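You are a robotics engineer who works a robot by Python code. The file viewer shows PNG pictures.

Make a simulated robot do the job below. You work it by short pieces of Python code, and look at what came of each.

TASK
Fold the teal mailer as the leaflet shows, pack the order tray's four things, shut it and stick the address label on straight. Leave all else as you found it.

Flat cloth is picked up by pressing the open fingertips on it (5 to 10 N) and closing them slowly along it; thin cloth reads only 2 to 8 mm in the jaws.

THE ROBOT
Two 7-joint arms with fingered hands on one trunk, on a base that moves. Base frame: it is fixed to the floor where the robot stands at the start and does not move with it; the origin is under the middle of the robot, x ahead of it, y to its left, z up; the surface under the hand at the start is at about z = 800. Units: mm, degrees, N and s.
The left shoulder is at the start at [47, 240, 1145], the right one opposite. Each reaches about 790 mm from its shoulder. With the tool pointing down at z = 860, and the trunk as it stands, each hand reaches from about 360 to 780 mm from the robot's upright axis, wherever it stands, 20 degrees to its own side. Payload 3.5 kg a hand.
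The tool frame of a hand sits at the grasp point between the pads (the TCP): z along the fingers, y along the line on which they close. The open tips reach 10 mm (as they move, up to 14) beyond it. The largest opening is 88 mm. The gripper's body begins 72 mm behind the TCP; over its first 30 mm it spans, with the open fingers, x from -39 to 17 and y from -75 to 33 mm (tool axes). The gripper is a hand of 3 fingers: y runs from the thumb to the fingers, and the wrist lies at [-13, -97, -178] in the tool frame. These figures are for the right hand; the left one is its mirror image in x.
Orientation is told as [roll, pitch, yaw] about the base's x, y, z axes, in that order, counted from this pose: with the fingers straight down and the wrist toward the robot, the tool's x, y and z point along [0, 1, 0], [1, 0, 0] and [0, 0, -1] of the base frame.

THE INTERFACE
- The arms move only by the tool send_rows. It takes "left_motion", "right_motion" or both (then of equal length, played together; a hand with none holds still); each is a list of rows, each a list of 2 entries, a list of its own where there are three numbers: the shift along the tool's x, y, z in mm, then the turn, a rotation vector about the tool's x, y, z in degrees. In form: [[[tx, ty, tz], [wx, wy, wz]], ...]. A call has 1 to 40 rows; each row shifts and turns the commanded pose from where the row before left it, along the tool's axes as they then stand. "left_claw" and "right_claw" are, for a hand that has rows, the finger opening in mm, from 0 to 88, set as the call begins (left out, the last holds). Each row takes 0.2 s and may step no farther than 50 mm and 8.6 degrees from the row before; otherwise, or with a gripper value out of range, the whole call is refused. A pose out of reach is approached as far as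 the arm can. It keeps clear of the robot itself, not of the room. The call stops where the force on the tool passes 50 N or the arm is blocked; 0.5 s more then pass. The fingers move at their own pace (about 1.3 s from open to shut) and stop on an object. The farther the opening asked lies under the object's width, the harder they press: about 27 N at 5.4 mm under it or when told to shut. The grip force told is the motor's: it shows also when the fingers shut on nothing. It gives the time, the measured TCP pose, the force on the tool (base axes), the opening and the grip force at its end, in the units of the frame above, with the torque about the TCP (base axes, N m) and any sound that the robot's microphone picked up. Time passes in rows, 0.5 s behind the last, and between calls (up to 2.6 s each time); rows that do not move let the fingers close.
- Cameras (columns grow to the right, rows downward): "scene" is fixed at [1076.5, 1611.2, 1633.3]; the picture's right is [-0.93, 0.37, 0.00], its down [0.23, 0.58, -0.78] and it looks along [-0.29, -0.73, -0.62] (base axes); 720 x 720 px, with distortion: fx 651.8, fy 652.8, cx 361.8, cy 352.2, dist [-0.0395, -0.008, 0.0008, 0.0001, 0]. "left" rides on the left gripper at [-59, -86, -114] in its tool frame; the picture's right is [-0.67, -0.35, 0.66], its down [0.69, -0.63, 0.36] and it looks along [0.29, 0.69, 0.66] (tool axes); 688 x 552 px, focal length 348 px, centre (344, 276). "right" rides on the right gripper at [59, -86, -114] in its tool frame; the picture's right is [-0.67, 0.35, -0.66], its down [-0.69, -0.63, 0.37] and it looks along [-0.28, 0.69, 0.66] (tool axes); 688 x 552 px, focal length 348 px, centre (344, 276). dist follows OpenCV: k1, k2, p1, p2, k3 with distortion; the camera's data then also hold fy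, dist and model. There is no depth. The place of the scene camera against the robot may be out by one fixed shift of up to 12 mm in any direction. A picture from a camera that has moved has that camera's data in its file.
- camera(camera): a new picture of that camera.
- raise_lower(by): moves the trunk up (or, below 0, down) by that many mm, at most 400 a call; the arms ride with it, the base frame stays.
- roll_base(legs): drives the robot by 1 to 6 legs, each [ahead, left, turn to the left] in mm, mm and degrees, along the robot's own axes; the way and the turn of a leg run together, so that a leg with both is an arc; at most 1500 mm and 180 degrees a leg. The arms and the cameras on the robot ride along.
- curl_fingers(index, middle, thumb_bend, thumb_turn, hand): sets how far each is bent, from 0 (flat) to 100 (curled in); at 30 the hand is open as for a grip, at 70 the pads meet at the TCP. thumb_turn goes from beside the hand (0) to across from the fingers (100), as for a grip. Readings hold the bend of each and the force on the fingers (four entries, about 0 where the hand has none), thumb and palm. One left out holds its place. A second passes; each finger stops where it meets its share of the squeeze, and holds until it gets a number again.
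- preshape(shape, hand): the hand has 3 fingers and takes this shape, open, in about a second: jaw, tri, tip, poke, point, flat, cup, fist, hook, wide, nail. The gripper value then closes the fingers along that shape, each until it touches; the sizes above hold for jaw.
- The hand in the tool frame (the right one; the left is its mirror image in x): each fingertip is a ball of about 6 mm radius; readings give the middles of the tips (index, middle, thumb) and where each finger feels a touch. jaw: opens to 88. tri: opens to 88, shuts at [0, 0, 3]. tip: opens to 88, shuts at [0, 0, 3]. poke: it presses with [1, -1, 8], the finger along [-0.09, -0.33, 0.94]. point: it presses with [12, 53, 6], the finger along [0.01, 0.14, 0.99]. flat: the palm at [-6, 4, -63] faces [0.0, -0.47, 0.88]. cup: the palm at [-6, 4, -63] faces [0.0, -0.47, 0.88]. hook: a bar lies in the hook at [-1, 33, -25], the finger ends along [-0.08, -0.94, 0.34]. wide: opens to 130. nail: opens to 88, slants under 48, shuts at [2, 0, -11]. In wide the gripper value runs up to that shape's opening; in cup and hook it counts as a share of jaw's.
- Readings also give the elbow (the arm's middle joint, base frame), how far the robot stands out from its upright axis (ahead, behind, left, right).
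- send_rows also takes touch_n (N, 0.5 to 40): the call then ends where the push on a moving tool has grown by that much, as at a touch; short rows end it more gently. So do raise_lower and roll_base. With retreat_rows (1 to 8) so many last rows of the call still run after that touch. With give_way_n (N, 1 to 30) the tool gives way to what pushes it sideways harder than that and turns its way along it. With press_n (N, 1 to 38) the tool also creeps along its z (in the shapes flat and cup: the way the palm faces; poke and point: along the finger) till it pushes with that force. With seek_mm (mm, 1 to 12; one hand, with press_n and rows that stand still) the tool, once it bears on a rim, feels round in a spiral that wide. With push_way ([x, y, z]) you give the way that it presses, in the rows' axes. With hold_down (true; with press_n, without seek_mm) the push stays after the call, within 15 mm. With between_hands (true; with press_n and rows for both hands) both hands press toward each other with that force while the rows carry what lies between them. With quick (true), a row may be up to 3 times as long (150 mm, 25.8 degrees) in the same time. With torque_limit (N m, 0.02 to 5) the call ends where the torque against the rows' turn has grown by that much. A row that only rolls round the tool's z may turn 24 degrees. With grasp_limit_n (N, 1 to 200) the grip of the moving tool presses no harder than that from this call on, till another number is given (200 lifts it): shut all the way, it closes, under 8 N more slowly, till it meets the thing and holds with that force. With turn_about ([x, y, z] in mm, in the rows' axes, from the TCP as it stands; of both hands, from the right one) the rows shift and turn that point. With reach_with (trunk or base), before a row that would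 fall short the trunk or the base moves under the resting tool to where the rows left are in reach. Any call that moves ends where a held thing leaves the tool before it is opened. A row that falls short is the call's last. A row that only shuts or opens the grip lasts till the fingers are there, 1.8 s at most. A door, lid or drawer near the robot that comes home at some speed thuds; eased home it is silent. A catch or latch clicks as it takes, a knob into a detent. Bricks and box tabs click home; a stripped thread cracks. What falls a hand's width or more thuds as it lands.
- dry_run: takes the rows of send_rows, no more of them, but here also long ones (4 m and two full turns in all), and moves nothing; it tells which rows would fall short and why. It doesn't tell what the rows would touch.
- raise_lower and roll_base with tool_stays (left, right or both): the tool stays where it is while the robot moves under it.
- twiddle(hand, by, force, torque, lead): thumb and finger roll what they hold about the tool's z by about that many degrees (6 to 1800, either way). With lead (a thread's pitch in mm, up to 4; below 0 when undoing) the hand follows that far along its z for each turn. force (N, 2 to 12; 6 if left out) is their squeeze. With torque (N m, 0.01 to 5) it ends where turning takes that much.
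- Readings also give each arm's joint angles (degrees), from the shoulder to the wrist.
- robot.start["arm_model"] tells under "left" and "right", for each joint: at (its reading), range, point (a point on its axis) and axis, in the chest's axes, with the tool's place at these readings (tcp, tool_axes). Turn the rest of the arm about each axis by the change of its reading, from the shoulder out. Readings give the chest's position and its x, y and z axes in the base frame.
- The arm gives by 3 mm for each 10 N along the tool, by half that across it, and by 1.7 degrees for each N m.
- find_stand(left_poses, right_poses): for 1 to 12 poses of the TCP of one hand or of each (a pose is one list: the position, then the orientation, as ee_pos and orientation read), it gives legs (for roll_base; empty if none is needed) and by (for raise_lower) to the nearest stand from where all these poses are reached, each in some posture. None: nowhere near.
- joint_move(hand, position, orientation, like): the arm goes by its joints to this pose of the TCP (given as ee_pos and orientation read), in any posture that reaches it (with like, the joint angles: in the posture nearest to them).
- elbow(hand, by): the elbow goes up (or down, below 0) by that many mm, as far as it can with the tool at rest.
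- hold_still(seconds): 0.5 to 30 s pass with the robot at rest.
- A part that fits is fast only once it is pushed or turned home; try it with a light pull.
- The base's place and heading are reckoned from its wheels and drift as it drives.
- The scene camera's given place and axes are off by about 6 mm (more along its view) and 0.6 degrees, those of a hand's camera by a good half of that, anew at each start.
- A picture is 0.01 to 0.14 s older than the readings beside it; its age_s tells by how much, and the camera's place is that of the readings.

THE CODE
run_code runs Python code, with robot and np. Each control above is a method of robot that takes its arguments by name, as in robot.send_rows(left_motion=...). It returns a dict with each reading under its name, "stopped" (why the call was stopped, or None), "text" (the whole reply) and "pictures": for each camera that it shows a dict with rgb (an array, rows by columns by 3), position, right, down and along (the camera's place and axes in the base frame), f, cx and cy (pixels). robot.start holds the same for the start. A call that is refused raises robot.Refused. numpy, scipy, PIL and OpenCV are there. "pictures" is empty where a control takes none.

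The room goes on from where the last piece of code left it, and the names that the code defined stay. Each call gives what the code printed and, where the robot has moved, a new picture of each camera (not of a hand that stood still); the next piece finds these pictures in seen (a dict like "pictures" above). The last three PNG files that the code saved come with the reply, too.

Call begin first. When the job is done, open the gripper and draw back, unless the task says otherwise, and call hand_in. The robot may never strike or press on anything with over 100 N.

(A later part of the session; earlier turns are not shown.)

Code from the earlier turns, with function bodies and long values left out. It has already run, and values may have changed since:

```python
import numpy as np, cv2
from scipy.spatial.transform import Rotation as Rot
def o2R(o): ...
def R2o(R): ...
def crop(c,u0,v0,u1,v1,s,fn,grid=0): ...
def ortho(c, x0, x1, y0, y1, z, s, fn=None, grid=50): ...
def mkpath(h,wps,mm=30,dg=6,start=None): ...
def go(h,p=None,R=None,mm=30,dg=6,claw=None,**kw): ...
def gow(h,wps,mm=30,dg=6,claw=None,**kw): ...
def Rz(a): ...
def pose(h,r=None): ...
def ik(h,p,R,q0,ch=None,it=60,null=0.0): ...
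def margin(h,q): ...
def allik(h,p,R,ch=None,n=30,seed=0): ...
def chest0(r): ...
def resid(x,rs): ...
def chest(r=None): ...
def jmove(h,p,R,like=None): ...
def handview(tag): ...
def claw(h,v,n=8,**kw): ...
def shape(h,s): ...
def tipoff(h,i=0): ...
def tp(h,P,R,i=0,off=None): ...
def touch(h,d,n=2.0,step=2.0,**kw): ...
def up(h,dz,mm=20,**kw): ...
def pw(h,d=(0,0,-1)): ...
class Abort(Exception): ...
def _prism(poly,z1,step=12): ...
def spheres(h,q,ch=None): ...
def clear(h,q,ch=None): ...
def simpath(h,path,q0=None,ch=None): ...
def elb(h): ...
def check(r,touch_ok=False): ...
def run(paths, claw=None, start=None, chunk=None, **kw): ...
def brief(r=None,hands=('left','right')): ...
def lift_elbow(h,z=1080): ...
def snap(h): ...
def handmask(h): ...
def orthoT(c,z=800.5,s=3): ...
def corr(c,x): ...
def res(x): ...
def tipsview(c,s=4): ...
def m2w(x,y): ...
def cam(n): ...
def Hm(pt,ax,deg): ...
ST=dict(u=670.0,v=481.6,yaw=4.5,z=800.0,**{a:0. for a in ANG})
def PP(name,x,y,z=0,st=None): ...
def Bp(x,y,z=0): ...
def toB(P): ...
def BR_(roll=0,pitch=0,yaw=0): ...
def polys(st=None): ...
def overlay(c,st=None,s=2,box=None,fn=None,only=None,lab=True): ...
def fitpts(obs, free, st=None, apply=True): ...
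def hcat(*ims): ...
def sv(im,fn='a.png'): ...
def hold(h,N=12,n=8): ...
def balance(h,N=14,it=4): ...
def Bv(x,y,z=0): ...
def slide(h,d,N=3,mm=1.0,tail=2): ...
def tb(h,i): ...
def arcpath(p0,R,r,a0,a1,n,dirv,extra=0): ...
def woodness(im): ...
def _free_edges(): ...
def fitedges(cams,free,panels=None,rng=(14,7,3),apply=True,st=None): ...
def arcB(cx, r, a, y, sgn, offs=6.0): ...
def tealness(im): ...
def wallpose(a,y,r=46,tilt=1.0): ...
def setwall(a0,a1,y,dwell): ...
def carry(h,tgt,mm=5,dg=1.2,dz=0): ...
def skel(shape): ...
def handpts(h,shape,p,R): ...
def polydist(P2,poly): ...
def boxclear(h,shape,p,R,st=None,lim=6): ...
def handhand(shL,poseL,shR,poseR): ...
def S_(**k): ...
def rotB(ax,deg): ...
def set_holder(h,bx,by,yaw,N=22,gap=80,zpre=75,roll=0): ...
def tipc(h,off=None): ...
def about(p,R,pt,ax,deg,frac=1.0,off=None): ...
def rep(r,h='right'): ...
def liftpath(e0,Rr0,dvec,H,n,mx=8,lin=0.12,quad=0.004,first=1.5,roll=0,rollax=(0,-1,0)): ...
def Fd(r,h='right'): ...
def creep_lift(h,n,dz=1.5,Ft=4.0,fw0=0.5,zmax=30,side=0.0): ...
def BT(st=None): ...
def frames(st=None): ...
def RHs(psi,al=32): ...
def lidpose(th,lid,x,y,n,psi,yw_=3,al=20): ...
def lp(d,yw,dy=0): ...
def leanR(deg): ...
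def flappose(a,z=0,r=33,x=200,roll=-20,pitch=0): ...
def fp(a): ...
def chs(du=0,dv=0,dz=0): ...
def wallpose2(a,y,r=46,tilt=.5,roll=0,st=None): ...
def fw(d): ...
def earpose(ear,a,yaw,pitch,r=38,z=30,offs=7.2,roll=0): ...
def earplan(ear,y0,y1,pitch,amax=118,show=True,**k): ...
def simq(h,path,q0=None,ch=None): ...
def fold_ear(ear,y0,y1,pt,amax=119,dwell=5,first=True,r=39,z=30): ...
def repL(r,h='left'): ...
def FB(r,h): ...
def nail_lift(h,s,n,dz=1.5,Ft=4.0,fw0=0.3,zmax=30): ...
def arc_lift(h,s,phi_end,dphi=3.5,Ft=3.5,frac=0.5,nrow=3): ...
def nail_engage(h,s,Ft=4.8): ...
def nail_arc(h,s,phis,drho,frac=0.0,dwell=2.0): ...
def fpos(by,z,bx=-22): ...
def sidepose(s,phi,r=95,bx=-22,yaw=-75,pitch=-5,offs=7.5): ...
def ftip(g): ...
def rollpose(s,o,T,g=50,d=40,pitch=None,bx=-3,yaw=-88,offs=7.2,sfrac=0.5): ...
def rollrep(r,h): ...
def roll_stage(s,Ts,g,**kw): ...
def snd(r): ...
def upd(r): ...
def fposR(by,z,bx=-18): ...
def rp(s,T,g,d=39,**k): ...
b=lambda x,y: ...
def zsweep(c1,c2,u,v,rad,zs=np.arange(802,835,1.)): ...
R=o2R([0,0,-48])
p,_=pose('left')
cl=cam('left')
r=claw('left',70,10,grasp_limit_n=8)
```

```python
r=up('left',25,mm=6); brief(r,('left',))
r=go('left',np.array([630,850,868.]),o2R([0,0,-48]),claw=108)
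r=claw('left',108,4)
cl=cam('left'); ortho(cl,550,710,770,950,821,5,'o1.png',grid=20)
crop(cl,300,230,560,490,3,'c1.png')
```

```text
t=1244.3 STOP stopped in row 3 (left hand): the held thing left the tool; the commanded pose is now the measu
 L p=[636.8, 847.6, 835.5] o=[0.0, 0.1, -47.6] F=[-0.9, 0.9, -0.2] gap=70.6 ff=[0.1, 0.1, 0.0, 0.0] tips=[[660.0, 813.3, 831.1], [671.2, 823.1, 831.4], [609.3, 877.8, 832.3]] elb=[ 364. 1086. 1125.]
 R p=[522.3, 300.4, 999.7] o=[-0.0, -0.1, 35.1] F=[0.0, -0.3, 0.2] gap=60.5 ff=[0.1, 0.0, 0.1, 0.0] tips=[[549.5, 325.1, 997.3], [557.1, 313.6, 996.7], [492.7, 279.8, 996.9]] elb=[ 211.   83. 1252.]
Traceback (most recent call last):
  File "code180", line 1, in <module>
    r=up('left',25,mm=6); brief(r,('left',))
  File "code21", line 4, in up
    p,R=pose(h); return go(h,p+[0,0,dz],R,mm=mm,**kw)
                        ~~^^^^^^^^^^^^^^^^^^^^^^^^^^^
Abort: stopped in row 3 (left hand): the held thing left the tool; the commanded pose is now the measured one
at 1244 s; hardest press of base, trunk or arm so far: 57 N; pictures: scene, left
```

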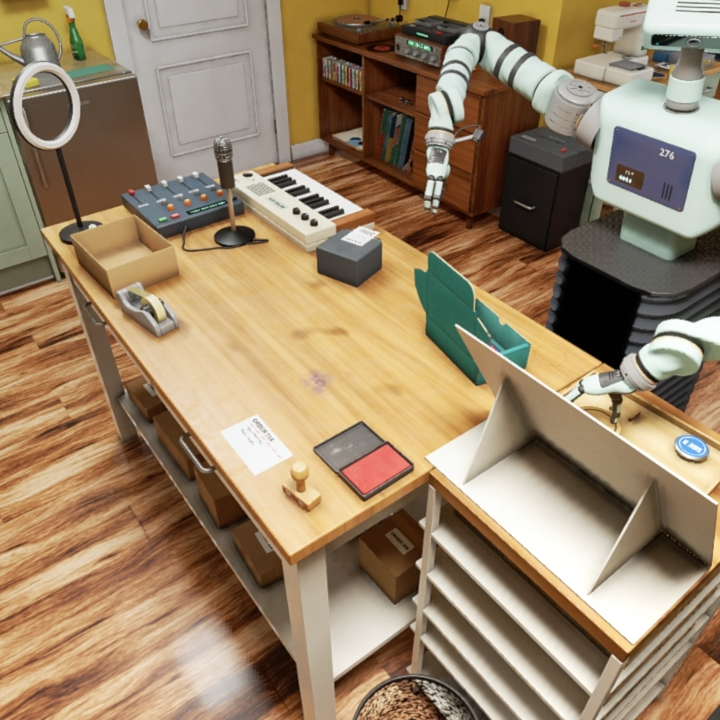

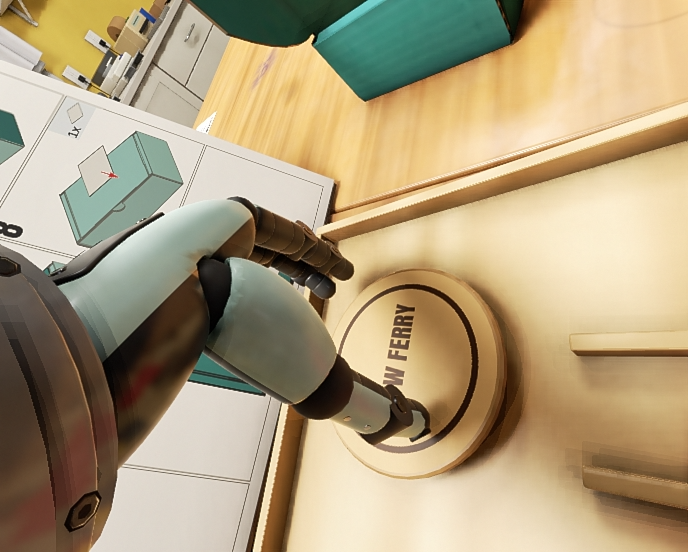

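```python
r=go('left',np.array([625,855,868.]),o2R([0,0,-48]),claw=108,mm=10)
r=claw('left',108,4)
c1=cam('left'); ortho(c1,550,710,770,950,821,5,'o1.png',grid=20)
r=go('left',np.array([650,900,862.]),o2R([0,0,-5]),mm=20)
c2=cam('left'); ortho(c2,550,710,770,950,821,5,'o2.png',grid=20)
```

```text
at 1249 s; hardest press of base, trunk or arm so far: 57 N; pictures: scene, left, o1.png, o2.png
```

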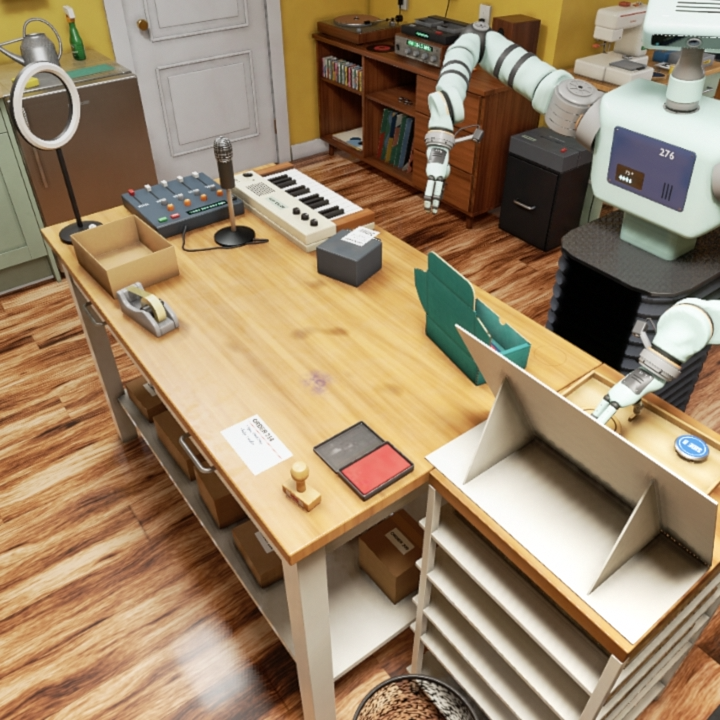

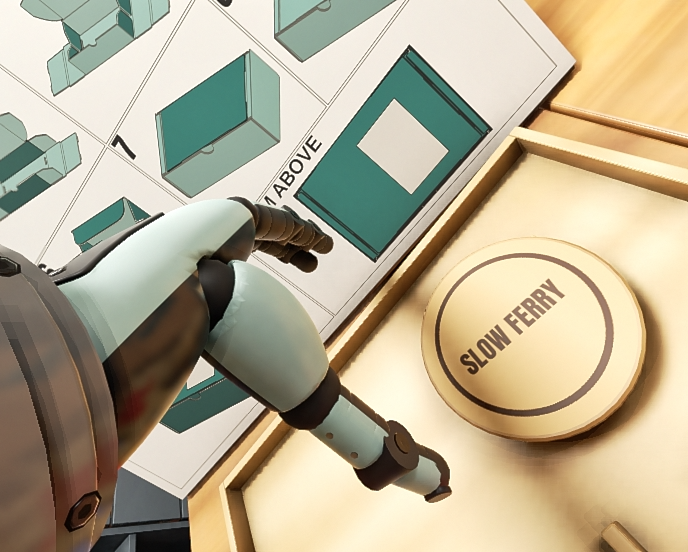

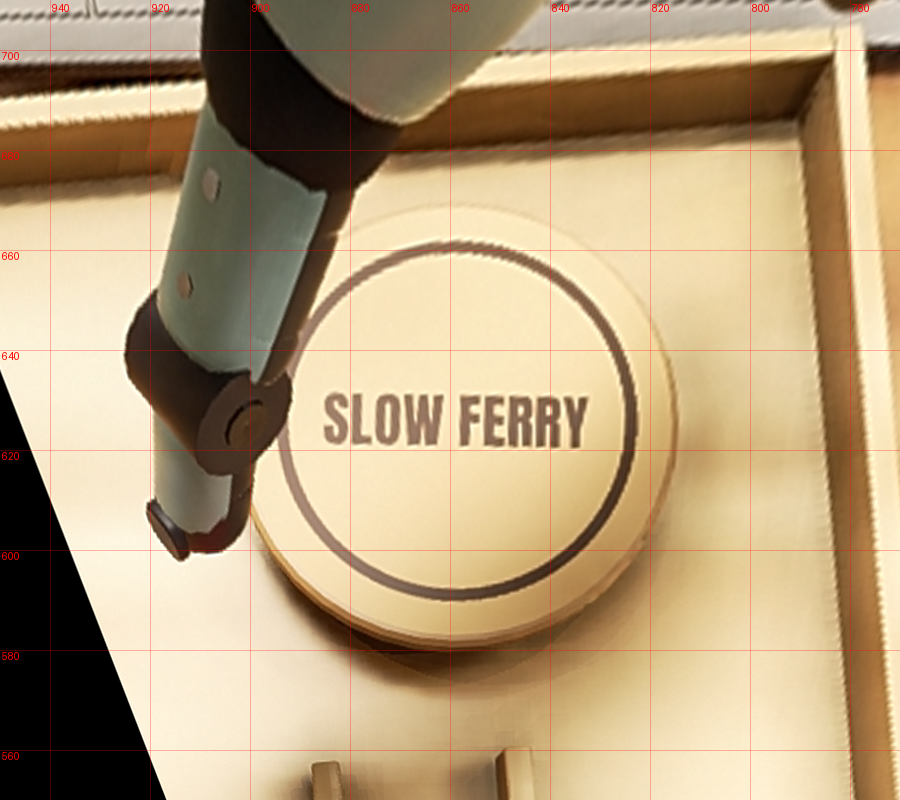

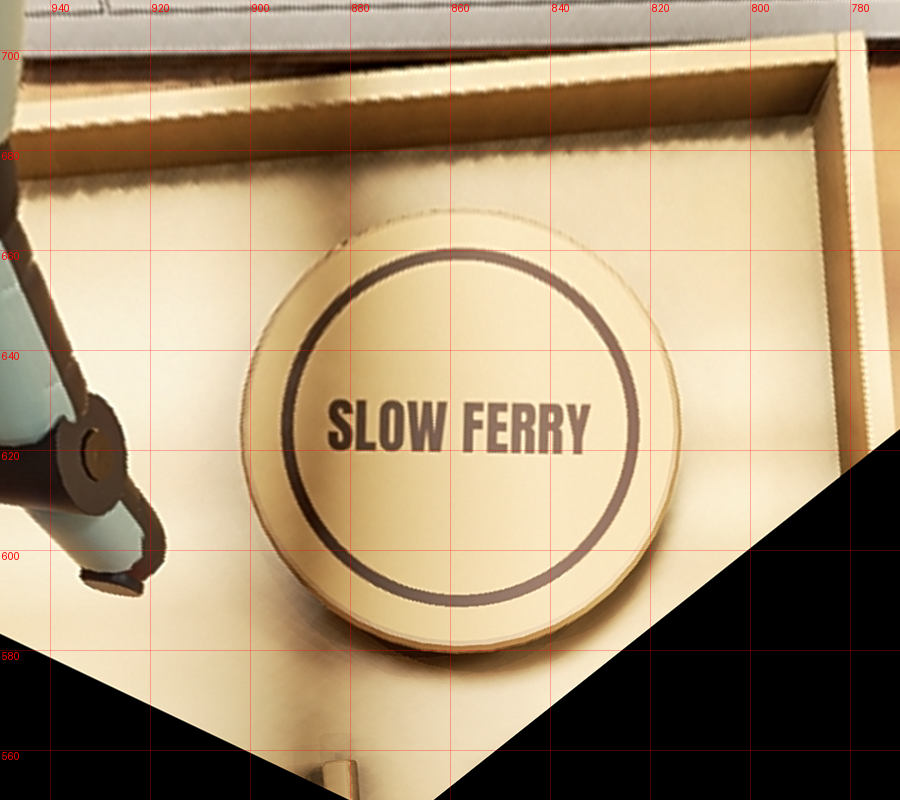

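```python
R=o2R([0,0,-48])
# tilt so that thumb is ~2.5mm lower
for s in (1,-1):
    Rt=R@Rot.from_rotvec([np.radians(1.5*s),0,0]).as_matrix() if 'Rot' in globals() else None
    if Rt is None: 
        from scipy.spatial.transform import Rotation as Rot
        Rt=R@Rot.from_rotvec([np.radians(1.5*s),0,0]).as_matrix()
    if (Rt@np.array([0,-50,0]))[2]<0: Rg=Rt
print(Rg@np.array([0,-50,0]))
r=go('left',np.array([625.5,858.5,862.]),Rg,mm=20,claw=102)
r=go('left',np.array([625.5,858.5,835.]),Rg,mm=10)
r=go('left',np.array([625.5,858.5,816.]),Rg,mm=3,touch_n=2); brief(r,('left',))
r=hold(1.0) if False else claw('left',102,4); brief(r,('left',))
```

```text
[-33.4450656   37.14450842  -1.30884742]
t=1253.9
 L p=[623.7, 855.8, 815.5] o=[-0.1, -1.5, -48.0] F=[-0.7, -0.2, 0.0] gap=99.1 ff=[0.0, 0.1, 0.1, 0.0] tips=[[657.2, 811.8, 818.2], [668.7, 819.4, 818.0], [585.5, 898.4, 816.1]] elb=[ 355. 1093. 1119.]
t=1254.7
 L p=[623.7, 855.5, 815.7] o=[-0.1, -1.5, -48.0] F=[-0.6, 0.3, 0.0] gap=99.1 ff=[0.0, 0.0, 0.0, 0.0] tips=[[657.3, 811.5, 818.4], [668.7, 819.2, 818.2], [585.6, 898.2, 816.3]] elb=[ 355. 1093. 1121.]
 left_mean force: [0.09, -0.31, 0.14]
 right_mean force: [-0.06, 0.19, -0.03]
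at 1255 s; hardest press of base, trunk or arm so far: 57 N; pictures: scene, left
```

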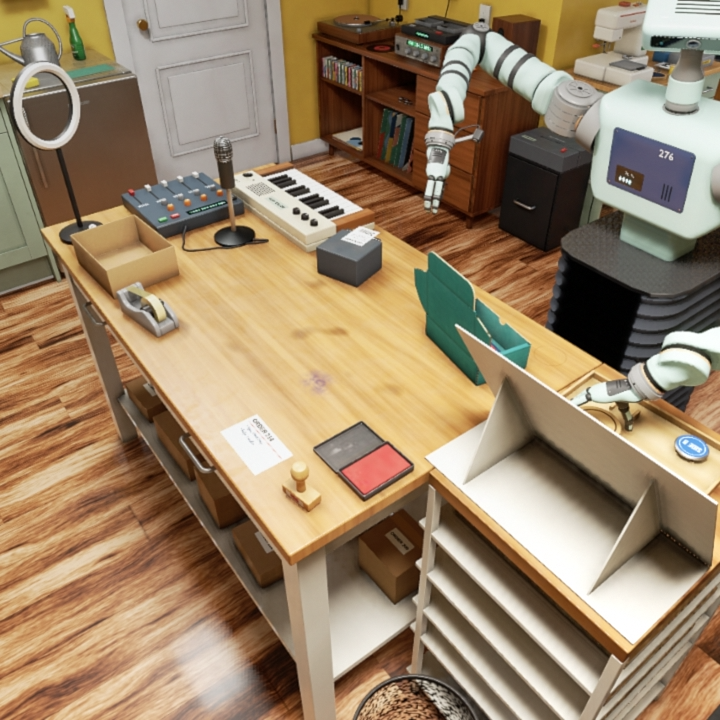

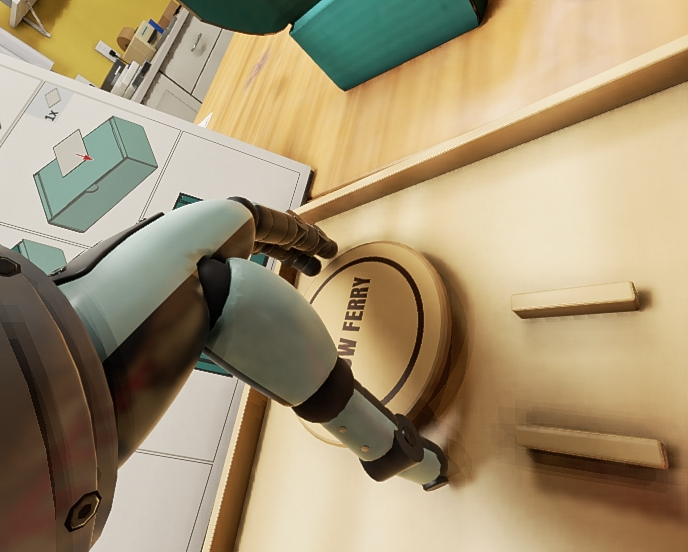

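```python
r=touch('left',[1.3,2.2,0],2,1.0); brief(r,('left',))
r=claw('left',74,12,grasp_limit_n=6); brief(r,('left',))
```

```text
t=1255.8
 L p=[624.9, 857.8, 816.4] o=[-0.1, -1.5, -48.0] F=[-0.2, 0.1, -0.7] gap=99.1 ff=[0.0, 0.0, 0.0, 0.1] tips=[[658.4, 813.8, 819.1], [669.9, 821.4, 818.9], [586.7, 900.5, 817.0]] elb=[ 355. 1095. 1120.]
t=1258.8
 L p=[626.3, 858.8, 818.1] o=[-0.2, -1.5, -48.1] F=[-0.2, 0.1, 3.1] gap=84.5 ff=[6.3, 1.5, 6.9, 0.0] tips=[[654.8, 819.0, 817.8], [664.8, 828.9, 816.4], [593.4, 895.1, 815.0]] elb=[ 355. 1091. 1122.]
 left_mean force: [0.3, -0.2, 2.32]
 left_touch: [[-4.4, 43.7, -1.6], [9.0, 43.1, 2.4], [0.0, -43.2, -4.7]]
 right_mean force: [-0.06, 0.14, -0.17]
at 1259 s; hardest press of base, trunk or arm so far: 57 N; pictures: scene, left
```

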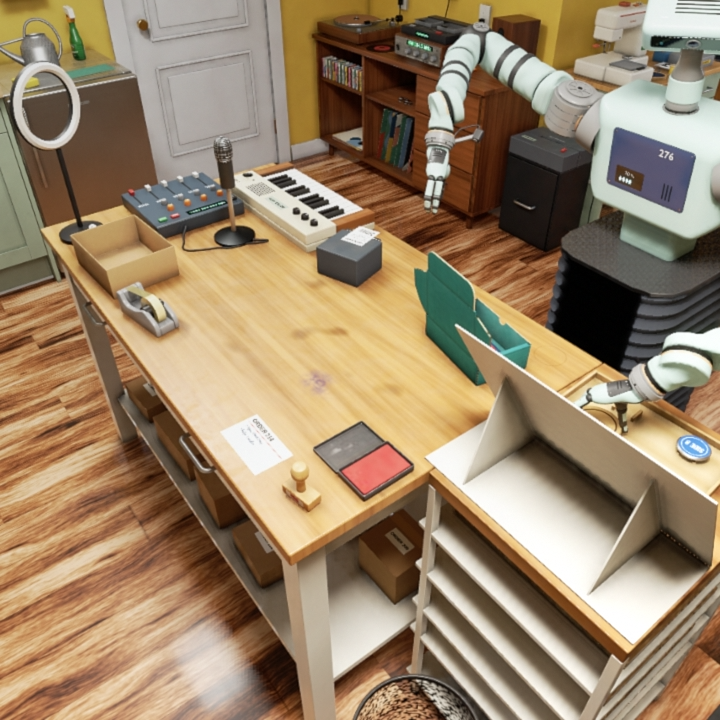

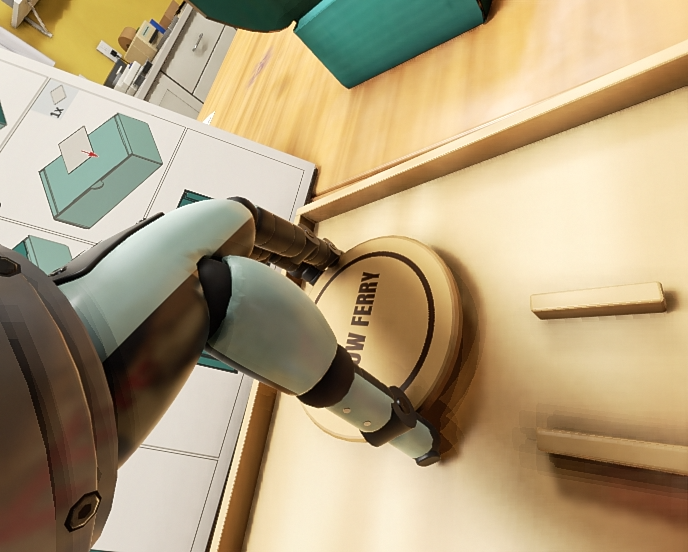

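```python
r=up('left',5,mm=1.0); brief(r,('left',))
r=up('left',10,mm=2.0); brief(r,('left',))
```

```text
t=1260.1
 L p=[627.1, 859.5, 820.3] o=[-0.2, -1.5, -48.0] F=[-0.3, -0.3, -0.8] gap=84.7 ff=[5.3, 1.7, 6.9, 0.0] tips=[[655.7, 819.8, 820.0], [666.6, 828.5, 818.5], [594.1, 895.8, 817.2]] elb=[ 357. 1095. 1123.]
 left_touch: [[-5.3, 43.6, -0.5], [8.5, 44.1, 1.5], [0.1, -43.3, -2.1]]
t=1261.5
 L p=[624.5, 859.2, 830.8] o=[-0.2, -1.5, -48.0] F=[0.7, -0.2, -0.4] gap=84.7 ff=[5.3, 1.7, 7.0, 0.0] tips=[[653.1, 819.5, 830.5], [664.1, 828.2, 829.0], [592.5, 894.8, 826.8]] elb=[ 355. 1096. 1126.]
 left_touch: [[-5.2, 44.6, -0.3], [9.3, 44.3, 0.8], [-0.6, -41.9, -1.3]]
at 1262 s; hardest press of base, trunk or arm so far: 57 N; pictures: scene, left
```

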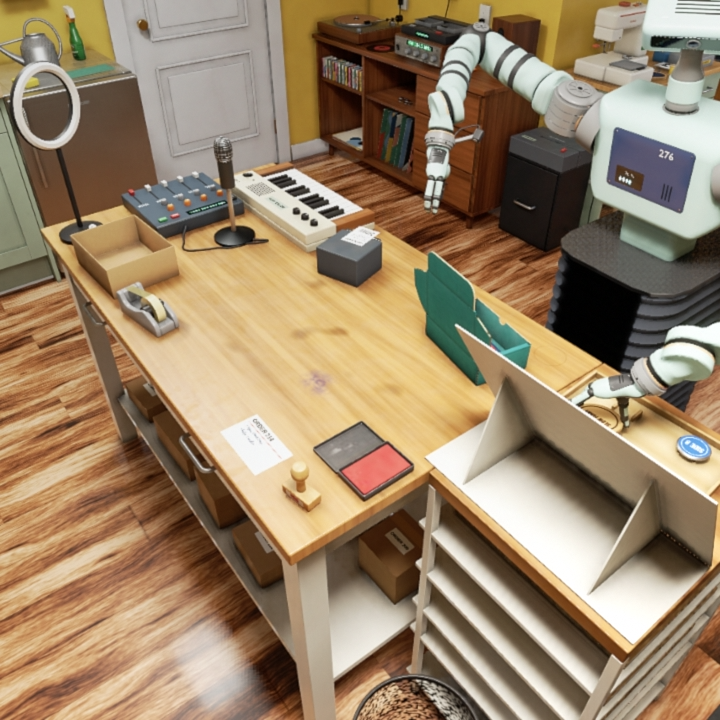

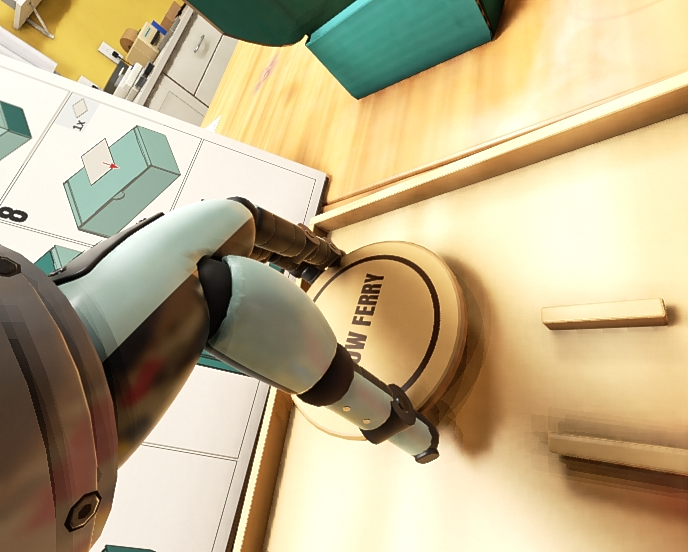

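```python
p,Rc=pose('left')
r=up('left',55,mm=5); brief(r,('left',))
Rp=Rz(ST['yaw']-78+48)@Rc
print(R2o(Rp))
for z in (28,45,60,85):
    print(z,boxclear('left','jaw88',Bp(4,0,z),Rp,ST,12))
for by in (200,150,100,50):
    print(by,boxclear('left','jaw88',Bp(-5,by,88),Rp,ST,12))
path=mkpath('left',[(Bp(-15,230,88),Rp),(Bp(-5,100,88),Rp),(Bp(2,0,88),Rp)],12,3)
print(len(path)); print(simpath('left',path))
```

```text
t=1264.2
 L p=[624.5, 859.4, 885.9] o=[-0.2, -1.5, -48.0] F=[-0.5, 0.1, -0.9] gap=84.8 ff=[5.0, 2.0, 7.1, 0.1] tips=[[654.1, 818.9, 885.5], [663.7, 828.8, 882.6], [592.5, 895.0, 881.9]] elb=[ 343. 1099. 1160.]
 left_touch: [[-5.1, 45.3, 1.1], [8.1, 44.3, 2.0], [-0.1, -42.1, -1.7]]
[ -0.2  -1.5 -87.3]
28 
45 
60 
85 
200 
150 
100 
50 
34
{'clear': (114, 'flange', 'leaflet'), 'err': 0.2, 'margin': 26, 'elbow_z': 1113, 'q': array([ 84.,  33., -77.,  77., 119., -55., -21.])}
at 1264 s; hardest press of base, trunk or arm so far: 57 N; pictures: scene, left
```

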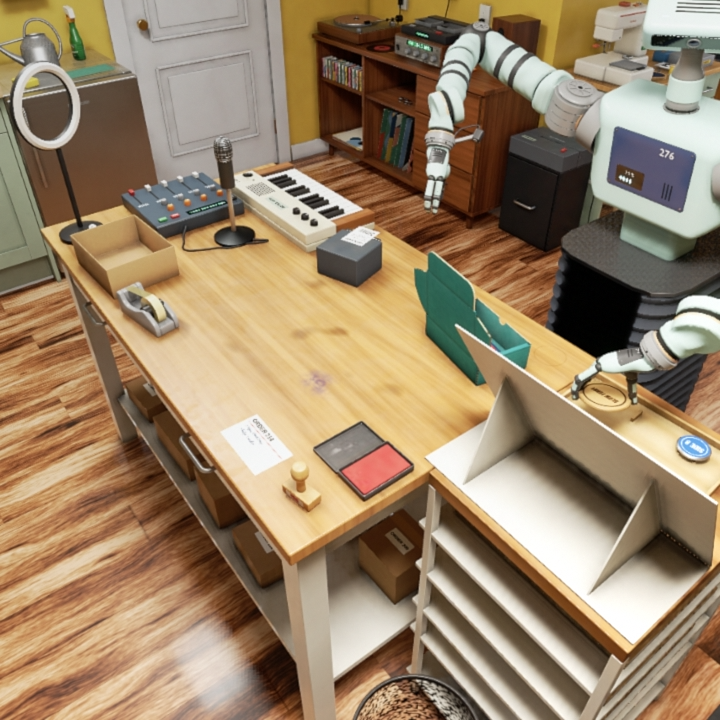

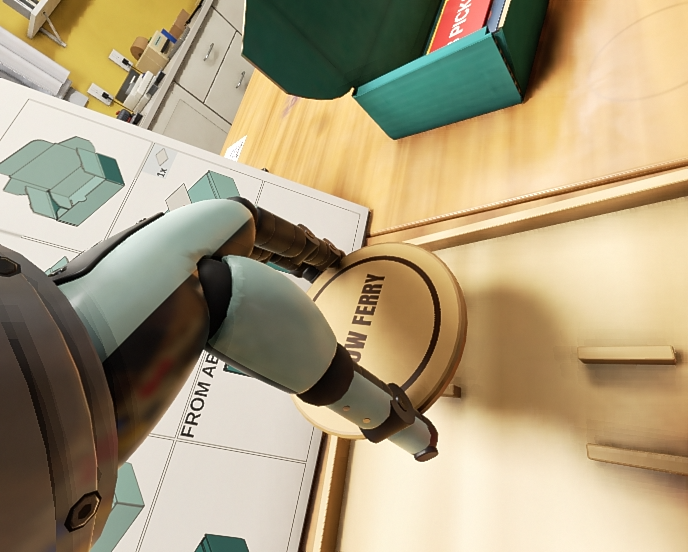

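```python
r=run({'left':path}); brief(r,('left',))
r=go('left',Bp(3,0,45),Rp,mm=6,touch_n=2); brief(r,('left',)); print(toB(pose('left')[0]))
```

```text
t=1273.5
 L p=[635.0, 563.3, 887.5] o=[0.0, -1.3, -87.6] F=[-0.3, -0.4, 0.8] gap=84.0 ff=[3.8, 2.6, 6.3, 0.1] tips=[[632.5, 513.1, 886.8], [645.7, 514.0, 885.4], [633.5, 610.5, 884.0]] elb=[ 481.  901. 1112.]
 left_touch: [[-4.6, 44.2, 2.0], [7.6, 45.3, 1.2], [0.0, -41.0, -1.0]]
t=1275.6
 L p=[638.5, 561.6, 842.6] o=[0.0, -1.1, -87.0] F=[-0.8, -0.2, 0.1] gap=84.0 ff=[3.6, 2.6, 6.2, 0.0] tips=[[636.5, 511.4, 841.8], [649.7, 512.5, 840.4], [636.5, 608.8, 839.3]] elb=[ 477.  890. 1083.]
 left_touch: [[-4.1, 44.8, 1.5], [8.3, 45.6, 0.7], [0.0, -41.7, -1.0]]
[ 4.09516714 -0.24860909 42.6       ]
at 1276 s; hardest press of base, trunk or arm so far: 57 N; pictures: scene, left
```

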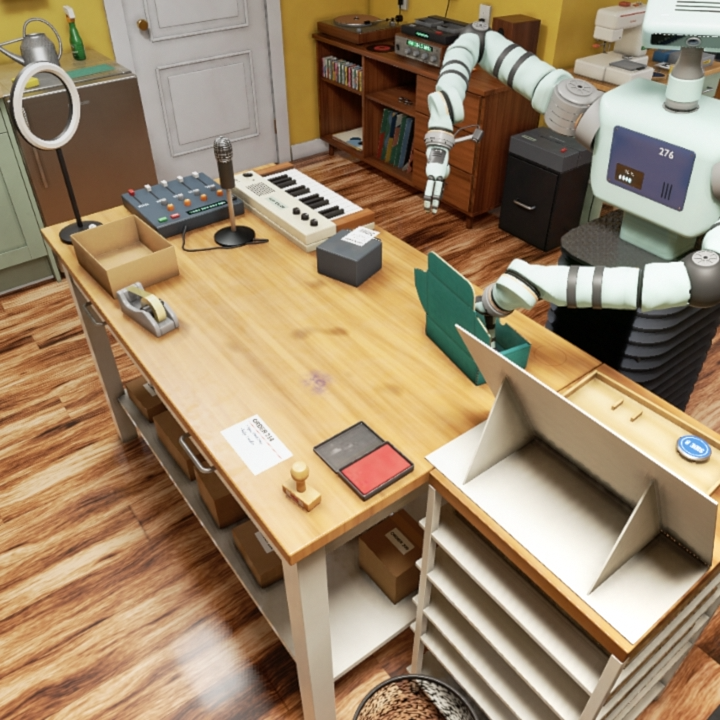

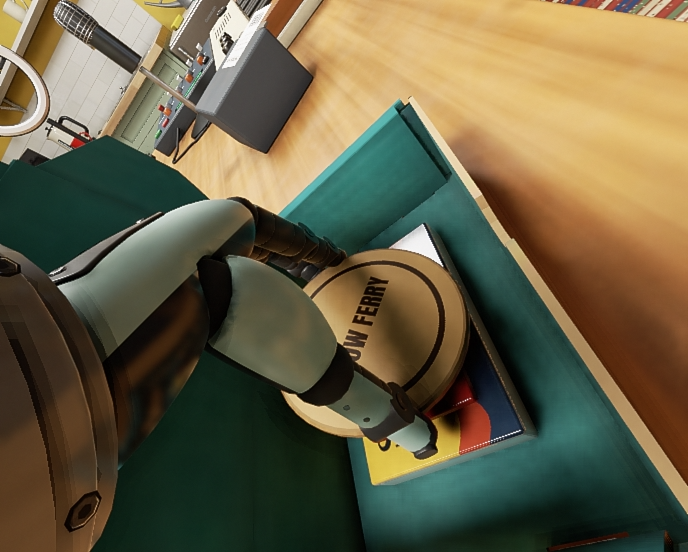

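```python
r=touch('left',[0,0,-16],1.5,1.5); brief(r,('left',))
r=claw('left',97,6); brief(r,('left',))
r=up('left',75,mm=10); brief(r,('left',))
c1=cam('left'); ortho(c1,560,710,460,670,828,4,'o1.png',grid=20)
```

```text
t=1278.6 STOP stopped in row 11 (left hand): the force on the tool changed by as much as was asked; the comma
 L p=[639.6, 560.9, 828.3] o=[0.0, -1.1, -87.0] F=[-0.4, 0.1, 0.9] gap=83.9 ff=[4.0, 2.8, 6.5, 0.0] tips=[[637.6, 510.7, 827.5], [650.7, 511.8, 826.1], [637.6, 608.1, 825.0]] elb=[ 478.  885. 1077.]
 left_touch: [[-5.2, 45.1, 1.6], [8.5, 44.9, 2.9], [-0.3, -42.5, -0.7]]
t=1281.2
 L p=[639.6, 561.0, 828.1] o=[0.0, -1.1, -87.0] F=[-0.2, -0.5, -0.3] gap=95.2 ff=[0.1, 0.1, 0.0, 0.0] tips=[[637.1, 509.4, 826.9], [651.7, 505.8, 828.3], [636.8, 615.9, 828.3]] elb=[ 477.  886. 1075.]
 left_mean force: [-0.01, -0.12, 0.47]
 right_mean force: [-0.21, -0.13, 0.05]
t=1283.2
 L p=[639.8, 562.1, 904.5] o=[-0.3, -1.5, -87.1] F=[0.1, 0.1, -0.9] gap=95.2 ff=[0.0, 0.1, 0.1, 0.0] tips=[[637.2, 510.5, 903.7], [651.8, 506.9, 905.0], [637.1, 617.0, 904.4]] elb=[ 485.  899. 1120.]
at 1283 s; hardest press of base, trunk or arm so far: 57 N; pictures: scene, left, o1.png
```

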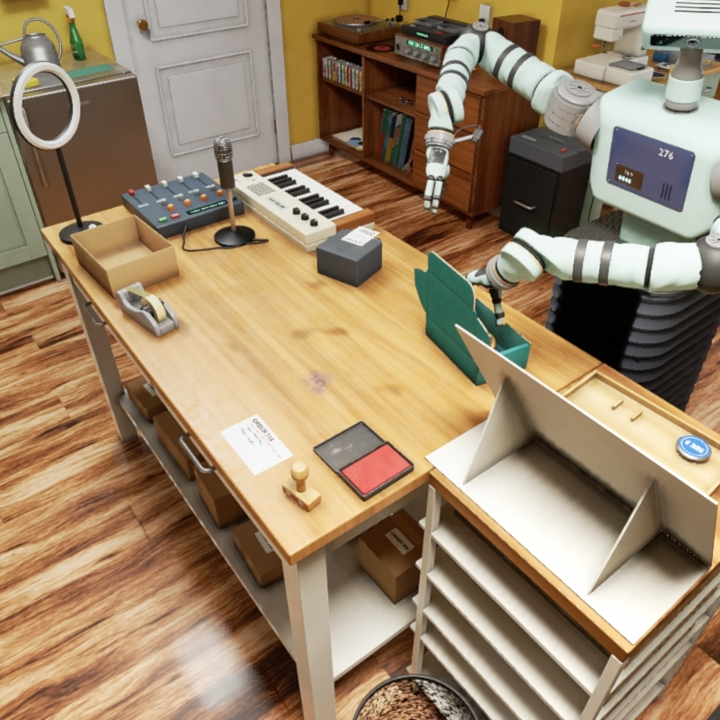

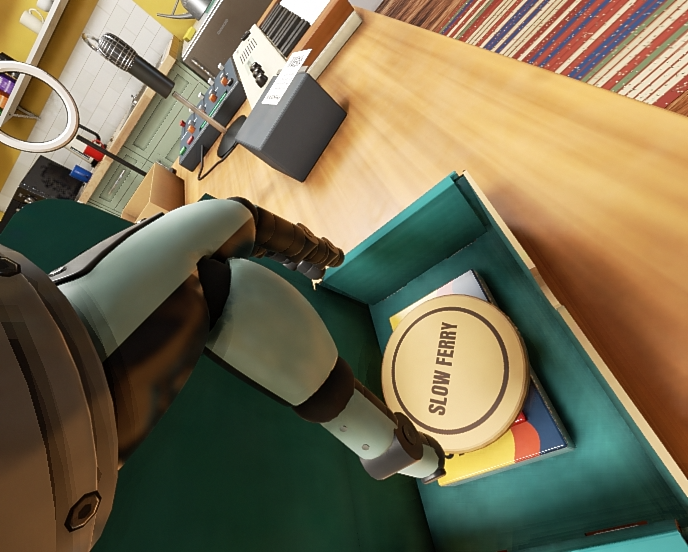

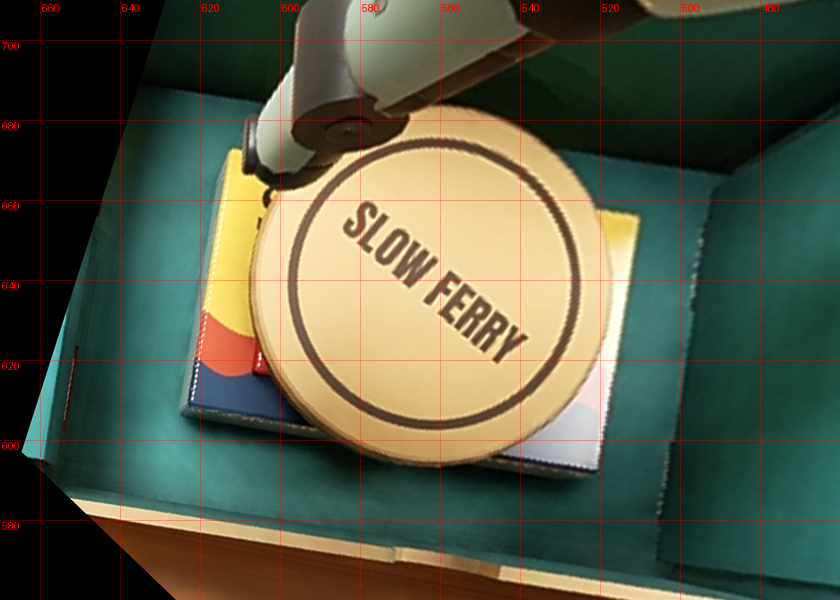

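```python
r=gow('left',[(Bp(-25,60,120),Rp),(Bp(-40,230,120),Rz(30)@Rp)],mm=30)
r=shape('left','jaw')
r=go('left',np.array([545,1030,880.]),o2R([0,0,0]),claw=72)
brief(r,('left',))
c1=cam('left'); ortho(c1,470,620,920,1090,822,5,'o1.png',grid=20)
```

```text
t=1292.1
 L p=[546.5, 1029.9, 879.8] o=[-0.1, -0.1, -0.2] F=[-0.2, -0.1, -0.1] gap=73.6 ff=[0.0, 0.0, 0.0, 0.0] tips=[[587.5, 1024.7, 876.9], [589.0, 1038.7, 877.0], [503.5, 1030.7, 876.4]] elb=[ 230. 1135. 1224.]
at 1292 s; hardest press of base, trunk or arm so far: 57 N; pictures: scene, left, o1.png
```

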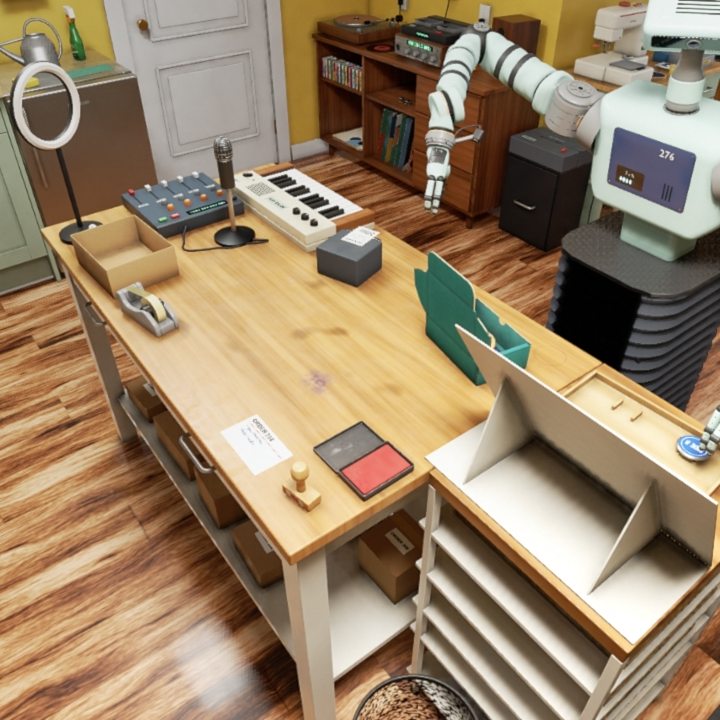

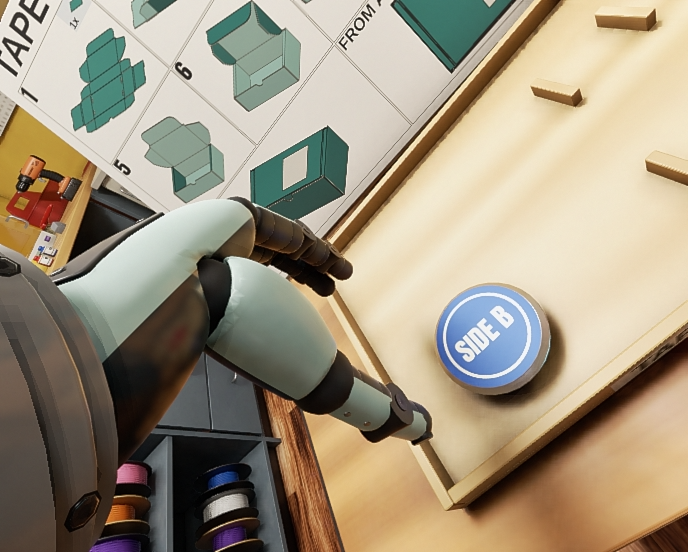

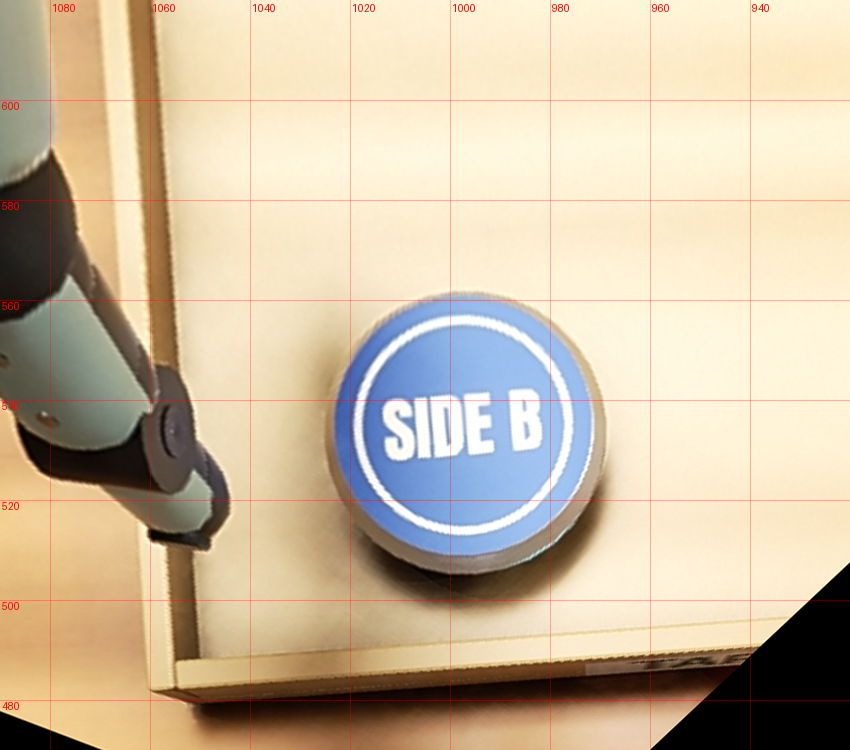

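```python
R=o2R([0,0,-55])
r=go('left',np.array([535,997.5,858.]),R,claw=70)
brief(r,('left',))
c2=cam('left'); ortho(c2,480,590,940,1060,822,6,'o2.png',grid=10)
crop(c2,300,240,520,480,4,'c1.png')
```

```text
t=1294.8
 L p=[535.7, 998.9, 857.5] o=[-0.1, -0.2, -54.9] F=[0.6, -0.6, -0.1] gap=71.0 ff=[0.0, 0.1, 0.1, 0.0] tips=[[555.1, 962.4, 854.7], [567.3, 970.6, 855.1], [511.5, 1033.3, 854.3]] elb=[ 256. 1135. 1198.]
at 1295 s; hardest press of base, trunk or arm so far: 57 N; pictures: scene, left, o2.png, c1.png
```

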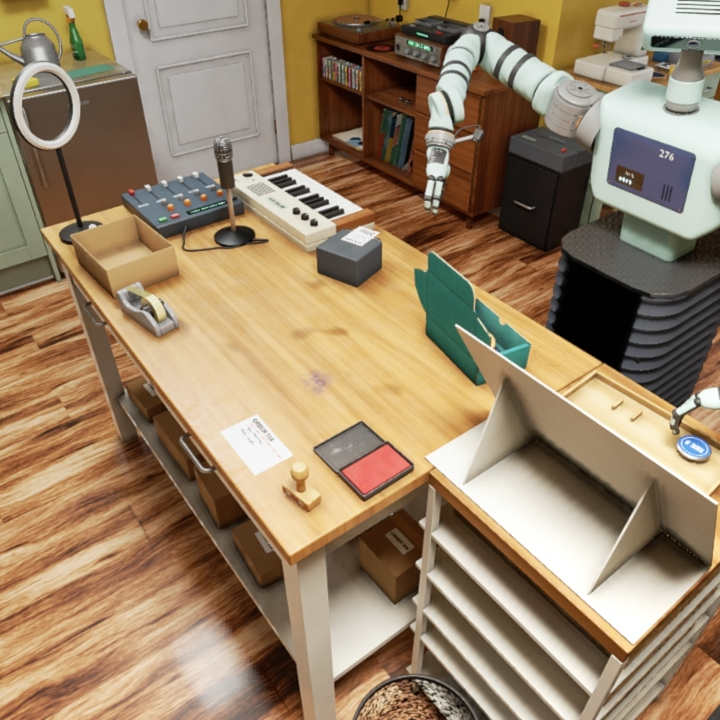

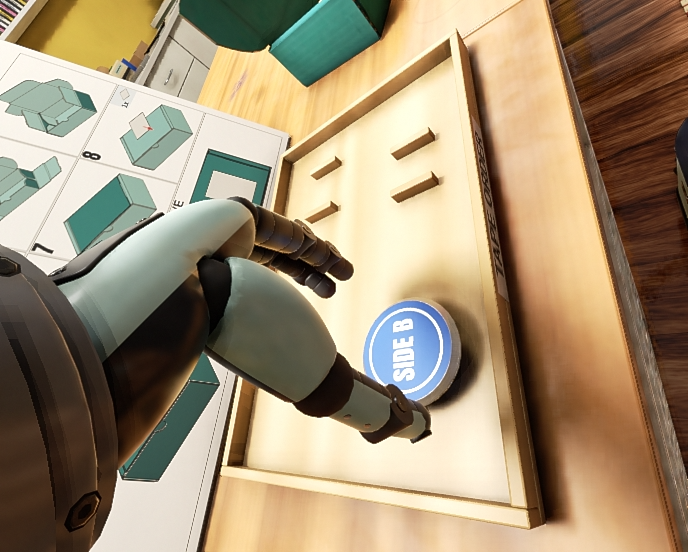

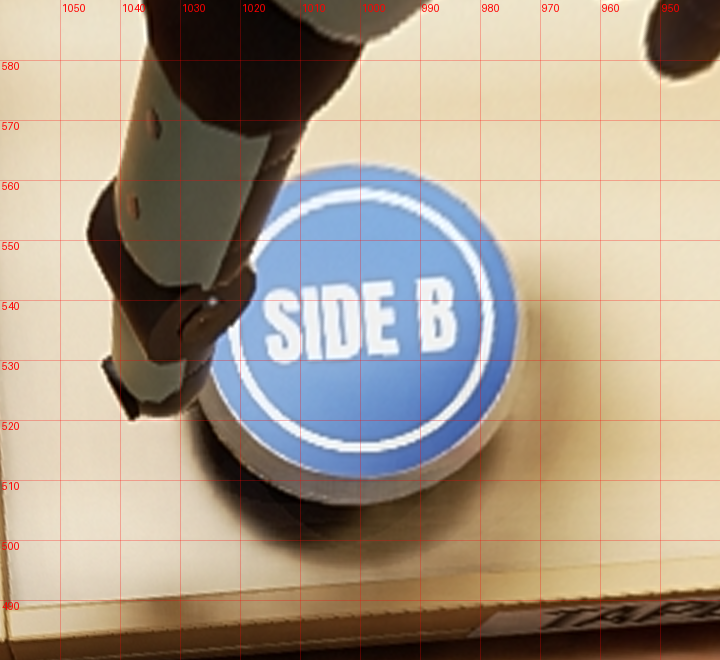

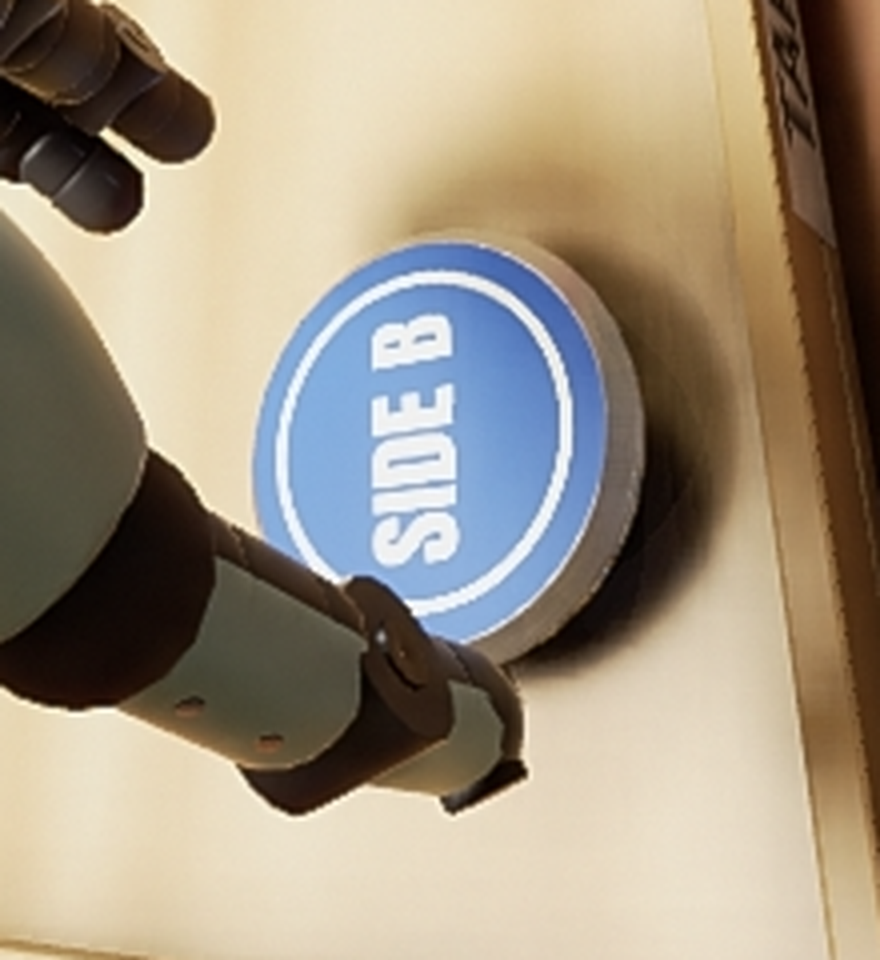

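```python
cx=np.array([536.5,999,0])-R@np.array([1.2,0,0]); 
r=go('left',cx*[1,1,0]+[0,0,835],R,mm=10)
r=go('left',cx*[1,1,0]+[0,0,819],R,mm=3,touch_n=2); brief(r,('left',))
r=claw('left',70,2); brief(r,('left',))
```

```text
t=1297.3
 L p=[534.2, 999.2, 819.7] o=[0.3, -0.1, -54.9] F=[-0.2, -0.8, 0.1] gap=71.0 ff=[0.0, 0.1, 0.0, 0.0] tips=[[553.6, 962.7, 816.7], [565.8, 970.9, 817.3], [510.0, 1033.6, 816.5]] elb=[ 264. 1137. 1175.]
t=1297.7
 L p=[534.2, 999.3, 819.7] o=[0.3, -0.1, -54.9] F=[0.2, -0.1, -0.5] gap=71.0 ff=[0.0, 0.0, 0.0, 0.0] tips=[[553.6, 962.8, 816.7], [565.8, 971.0, 817.3], [510.0, 1033.7, 816.5]] elb=[ 264. 1137. 1175.]
 left_mean force: [0.58, -0.08, 0.06]
 right_mean force: [0.04, 0.11, -0.18]
at 1298 s; hardest press of base, trunk or arm so far: 57 N; pictures: scene, left
```

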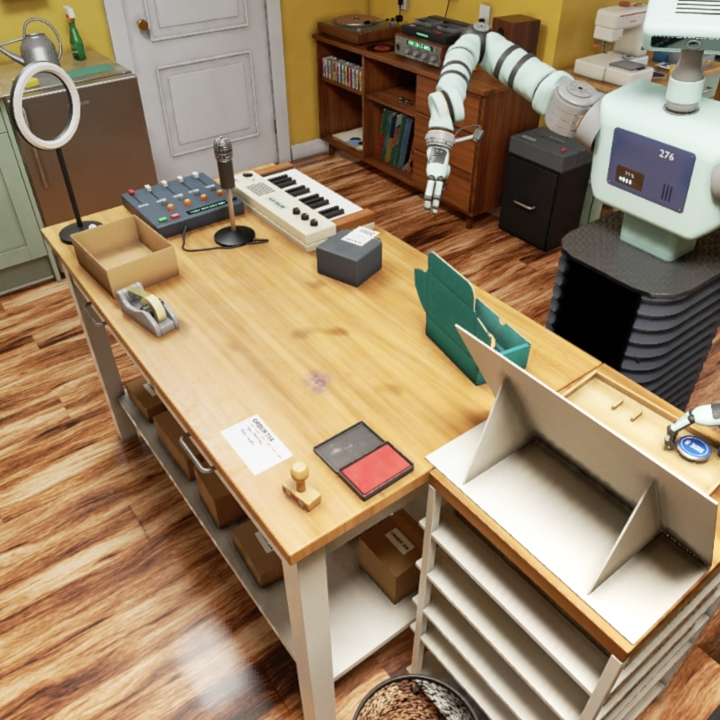

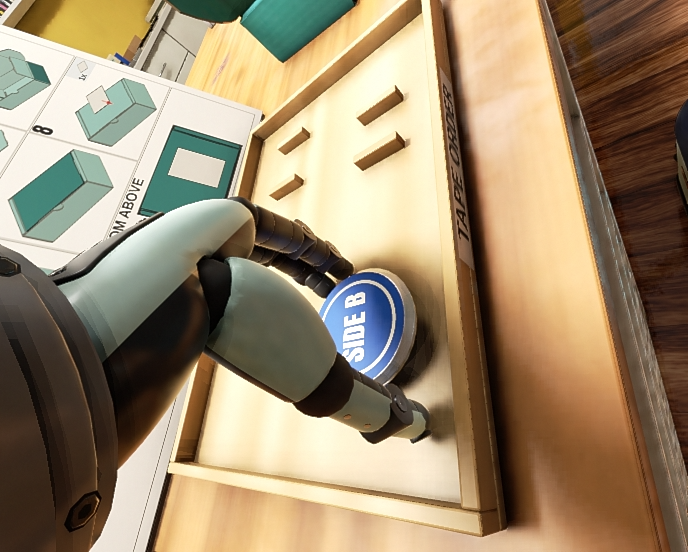

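```python
r=touch('left',[1.2,-0.6,-0.5],2,1.0)
r=claw('left',42,12,grasp_limit_n=7); brief(r,('left',))
r=up('left',6,mm=1.5); brief(r,('left',))
r=up('left',14,mm=3); brief(r,('left',))
```

```text
t=1301.5
 L p=[535.6, 999.4, 817.6] o=[0.3, -0.1, -54.9] F=[0.2, -0.5, -0.6] gap=47.5 ff=[3.7, 2.6, 5.8, 0.0] tips=[[548.3, 973.2, 814.3], [559.4, 980.8, 814.8], [517.1, 1025.3, 815.8]] elb=[ 264. 1137. 1174.]
 left_mean force: [0.4, -0.09, -0.06]
 left_touch: [[-4.6, 25.9, 0.8], [6.9, 25.6, 2.3], [0.7, -28.8, -1.1]]
 right_mean force: [0.07, 0.03, 0.17]
t=1302.6
 L p=[534.5, 998.5, 824.2] o=[0.3, -0.1, -54.9] F=[0.1, -0.1, -0.3] gap=47.7 ff=[3.2, 2.5, 5.8, 0.0] tips=[[547.3, 972.1, 821.2], [558.3, 979.9, 821.4], [516.0, 1024.4, 822.4]] elb=[ 262. 1133. 1179.]
 left_touch: [[-3.9, 24.6, 2.1], [9.7, 24.4, 1.5], [0.6, -29.1, -1.3]]
t=1303.9
 L p=[535.9, 999.1, 839.1] o=[0.3, -0.1, -54.9] F=[0.8, 1.0, -0.9] gap=48.6 ff=[3.7, 2.3, 5.5, 0.0] tips=[[548.3, 972.9, 835.6], [561.0, 979.9, 836.0], [517.6, 1025.7, 835.9]] elb=[ 261. 1133. 1186.]
 left_touch: [[-2.8, 26.0, 1.3], [7.8, 25.3, 2.5], [1.5, -28.5, -1.3]]
at 1304 s; hardest press of base, trunk or arm so far: 57 N; pictures: scene, left
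```

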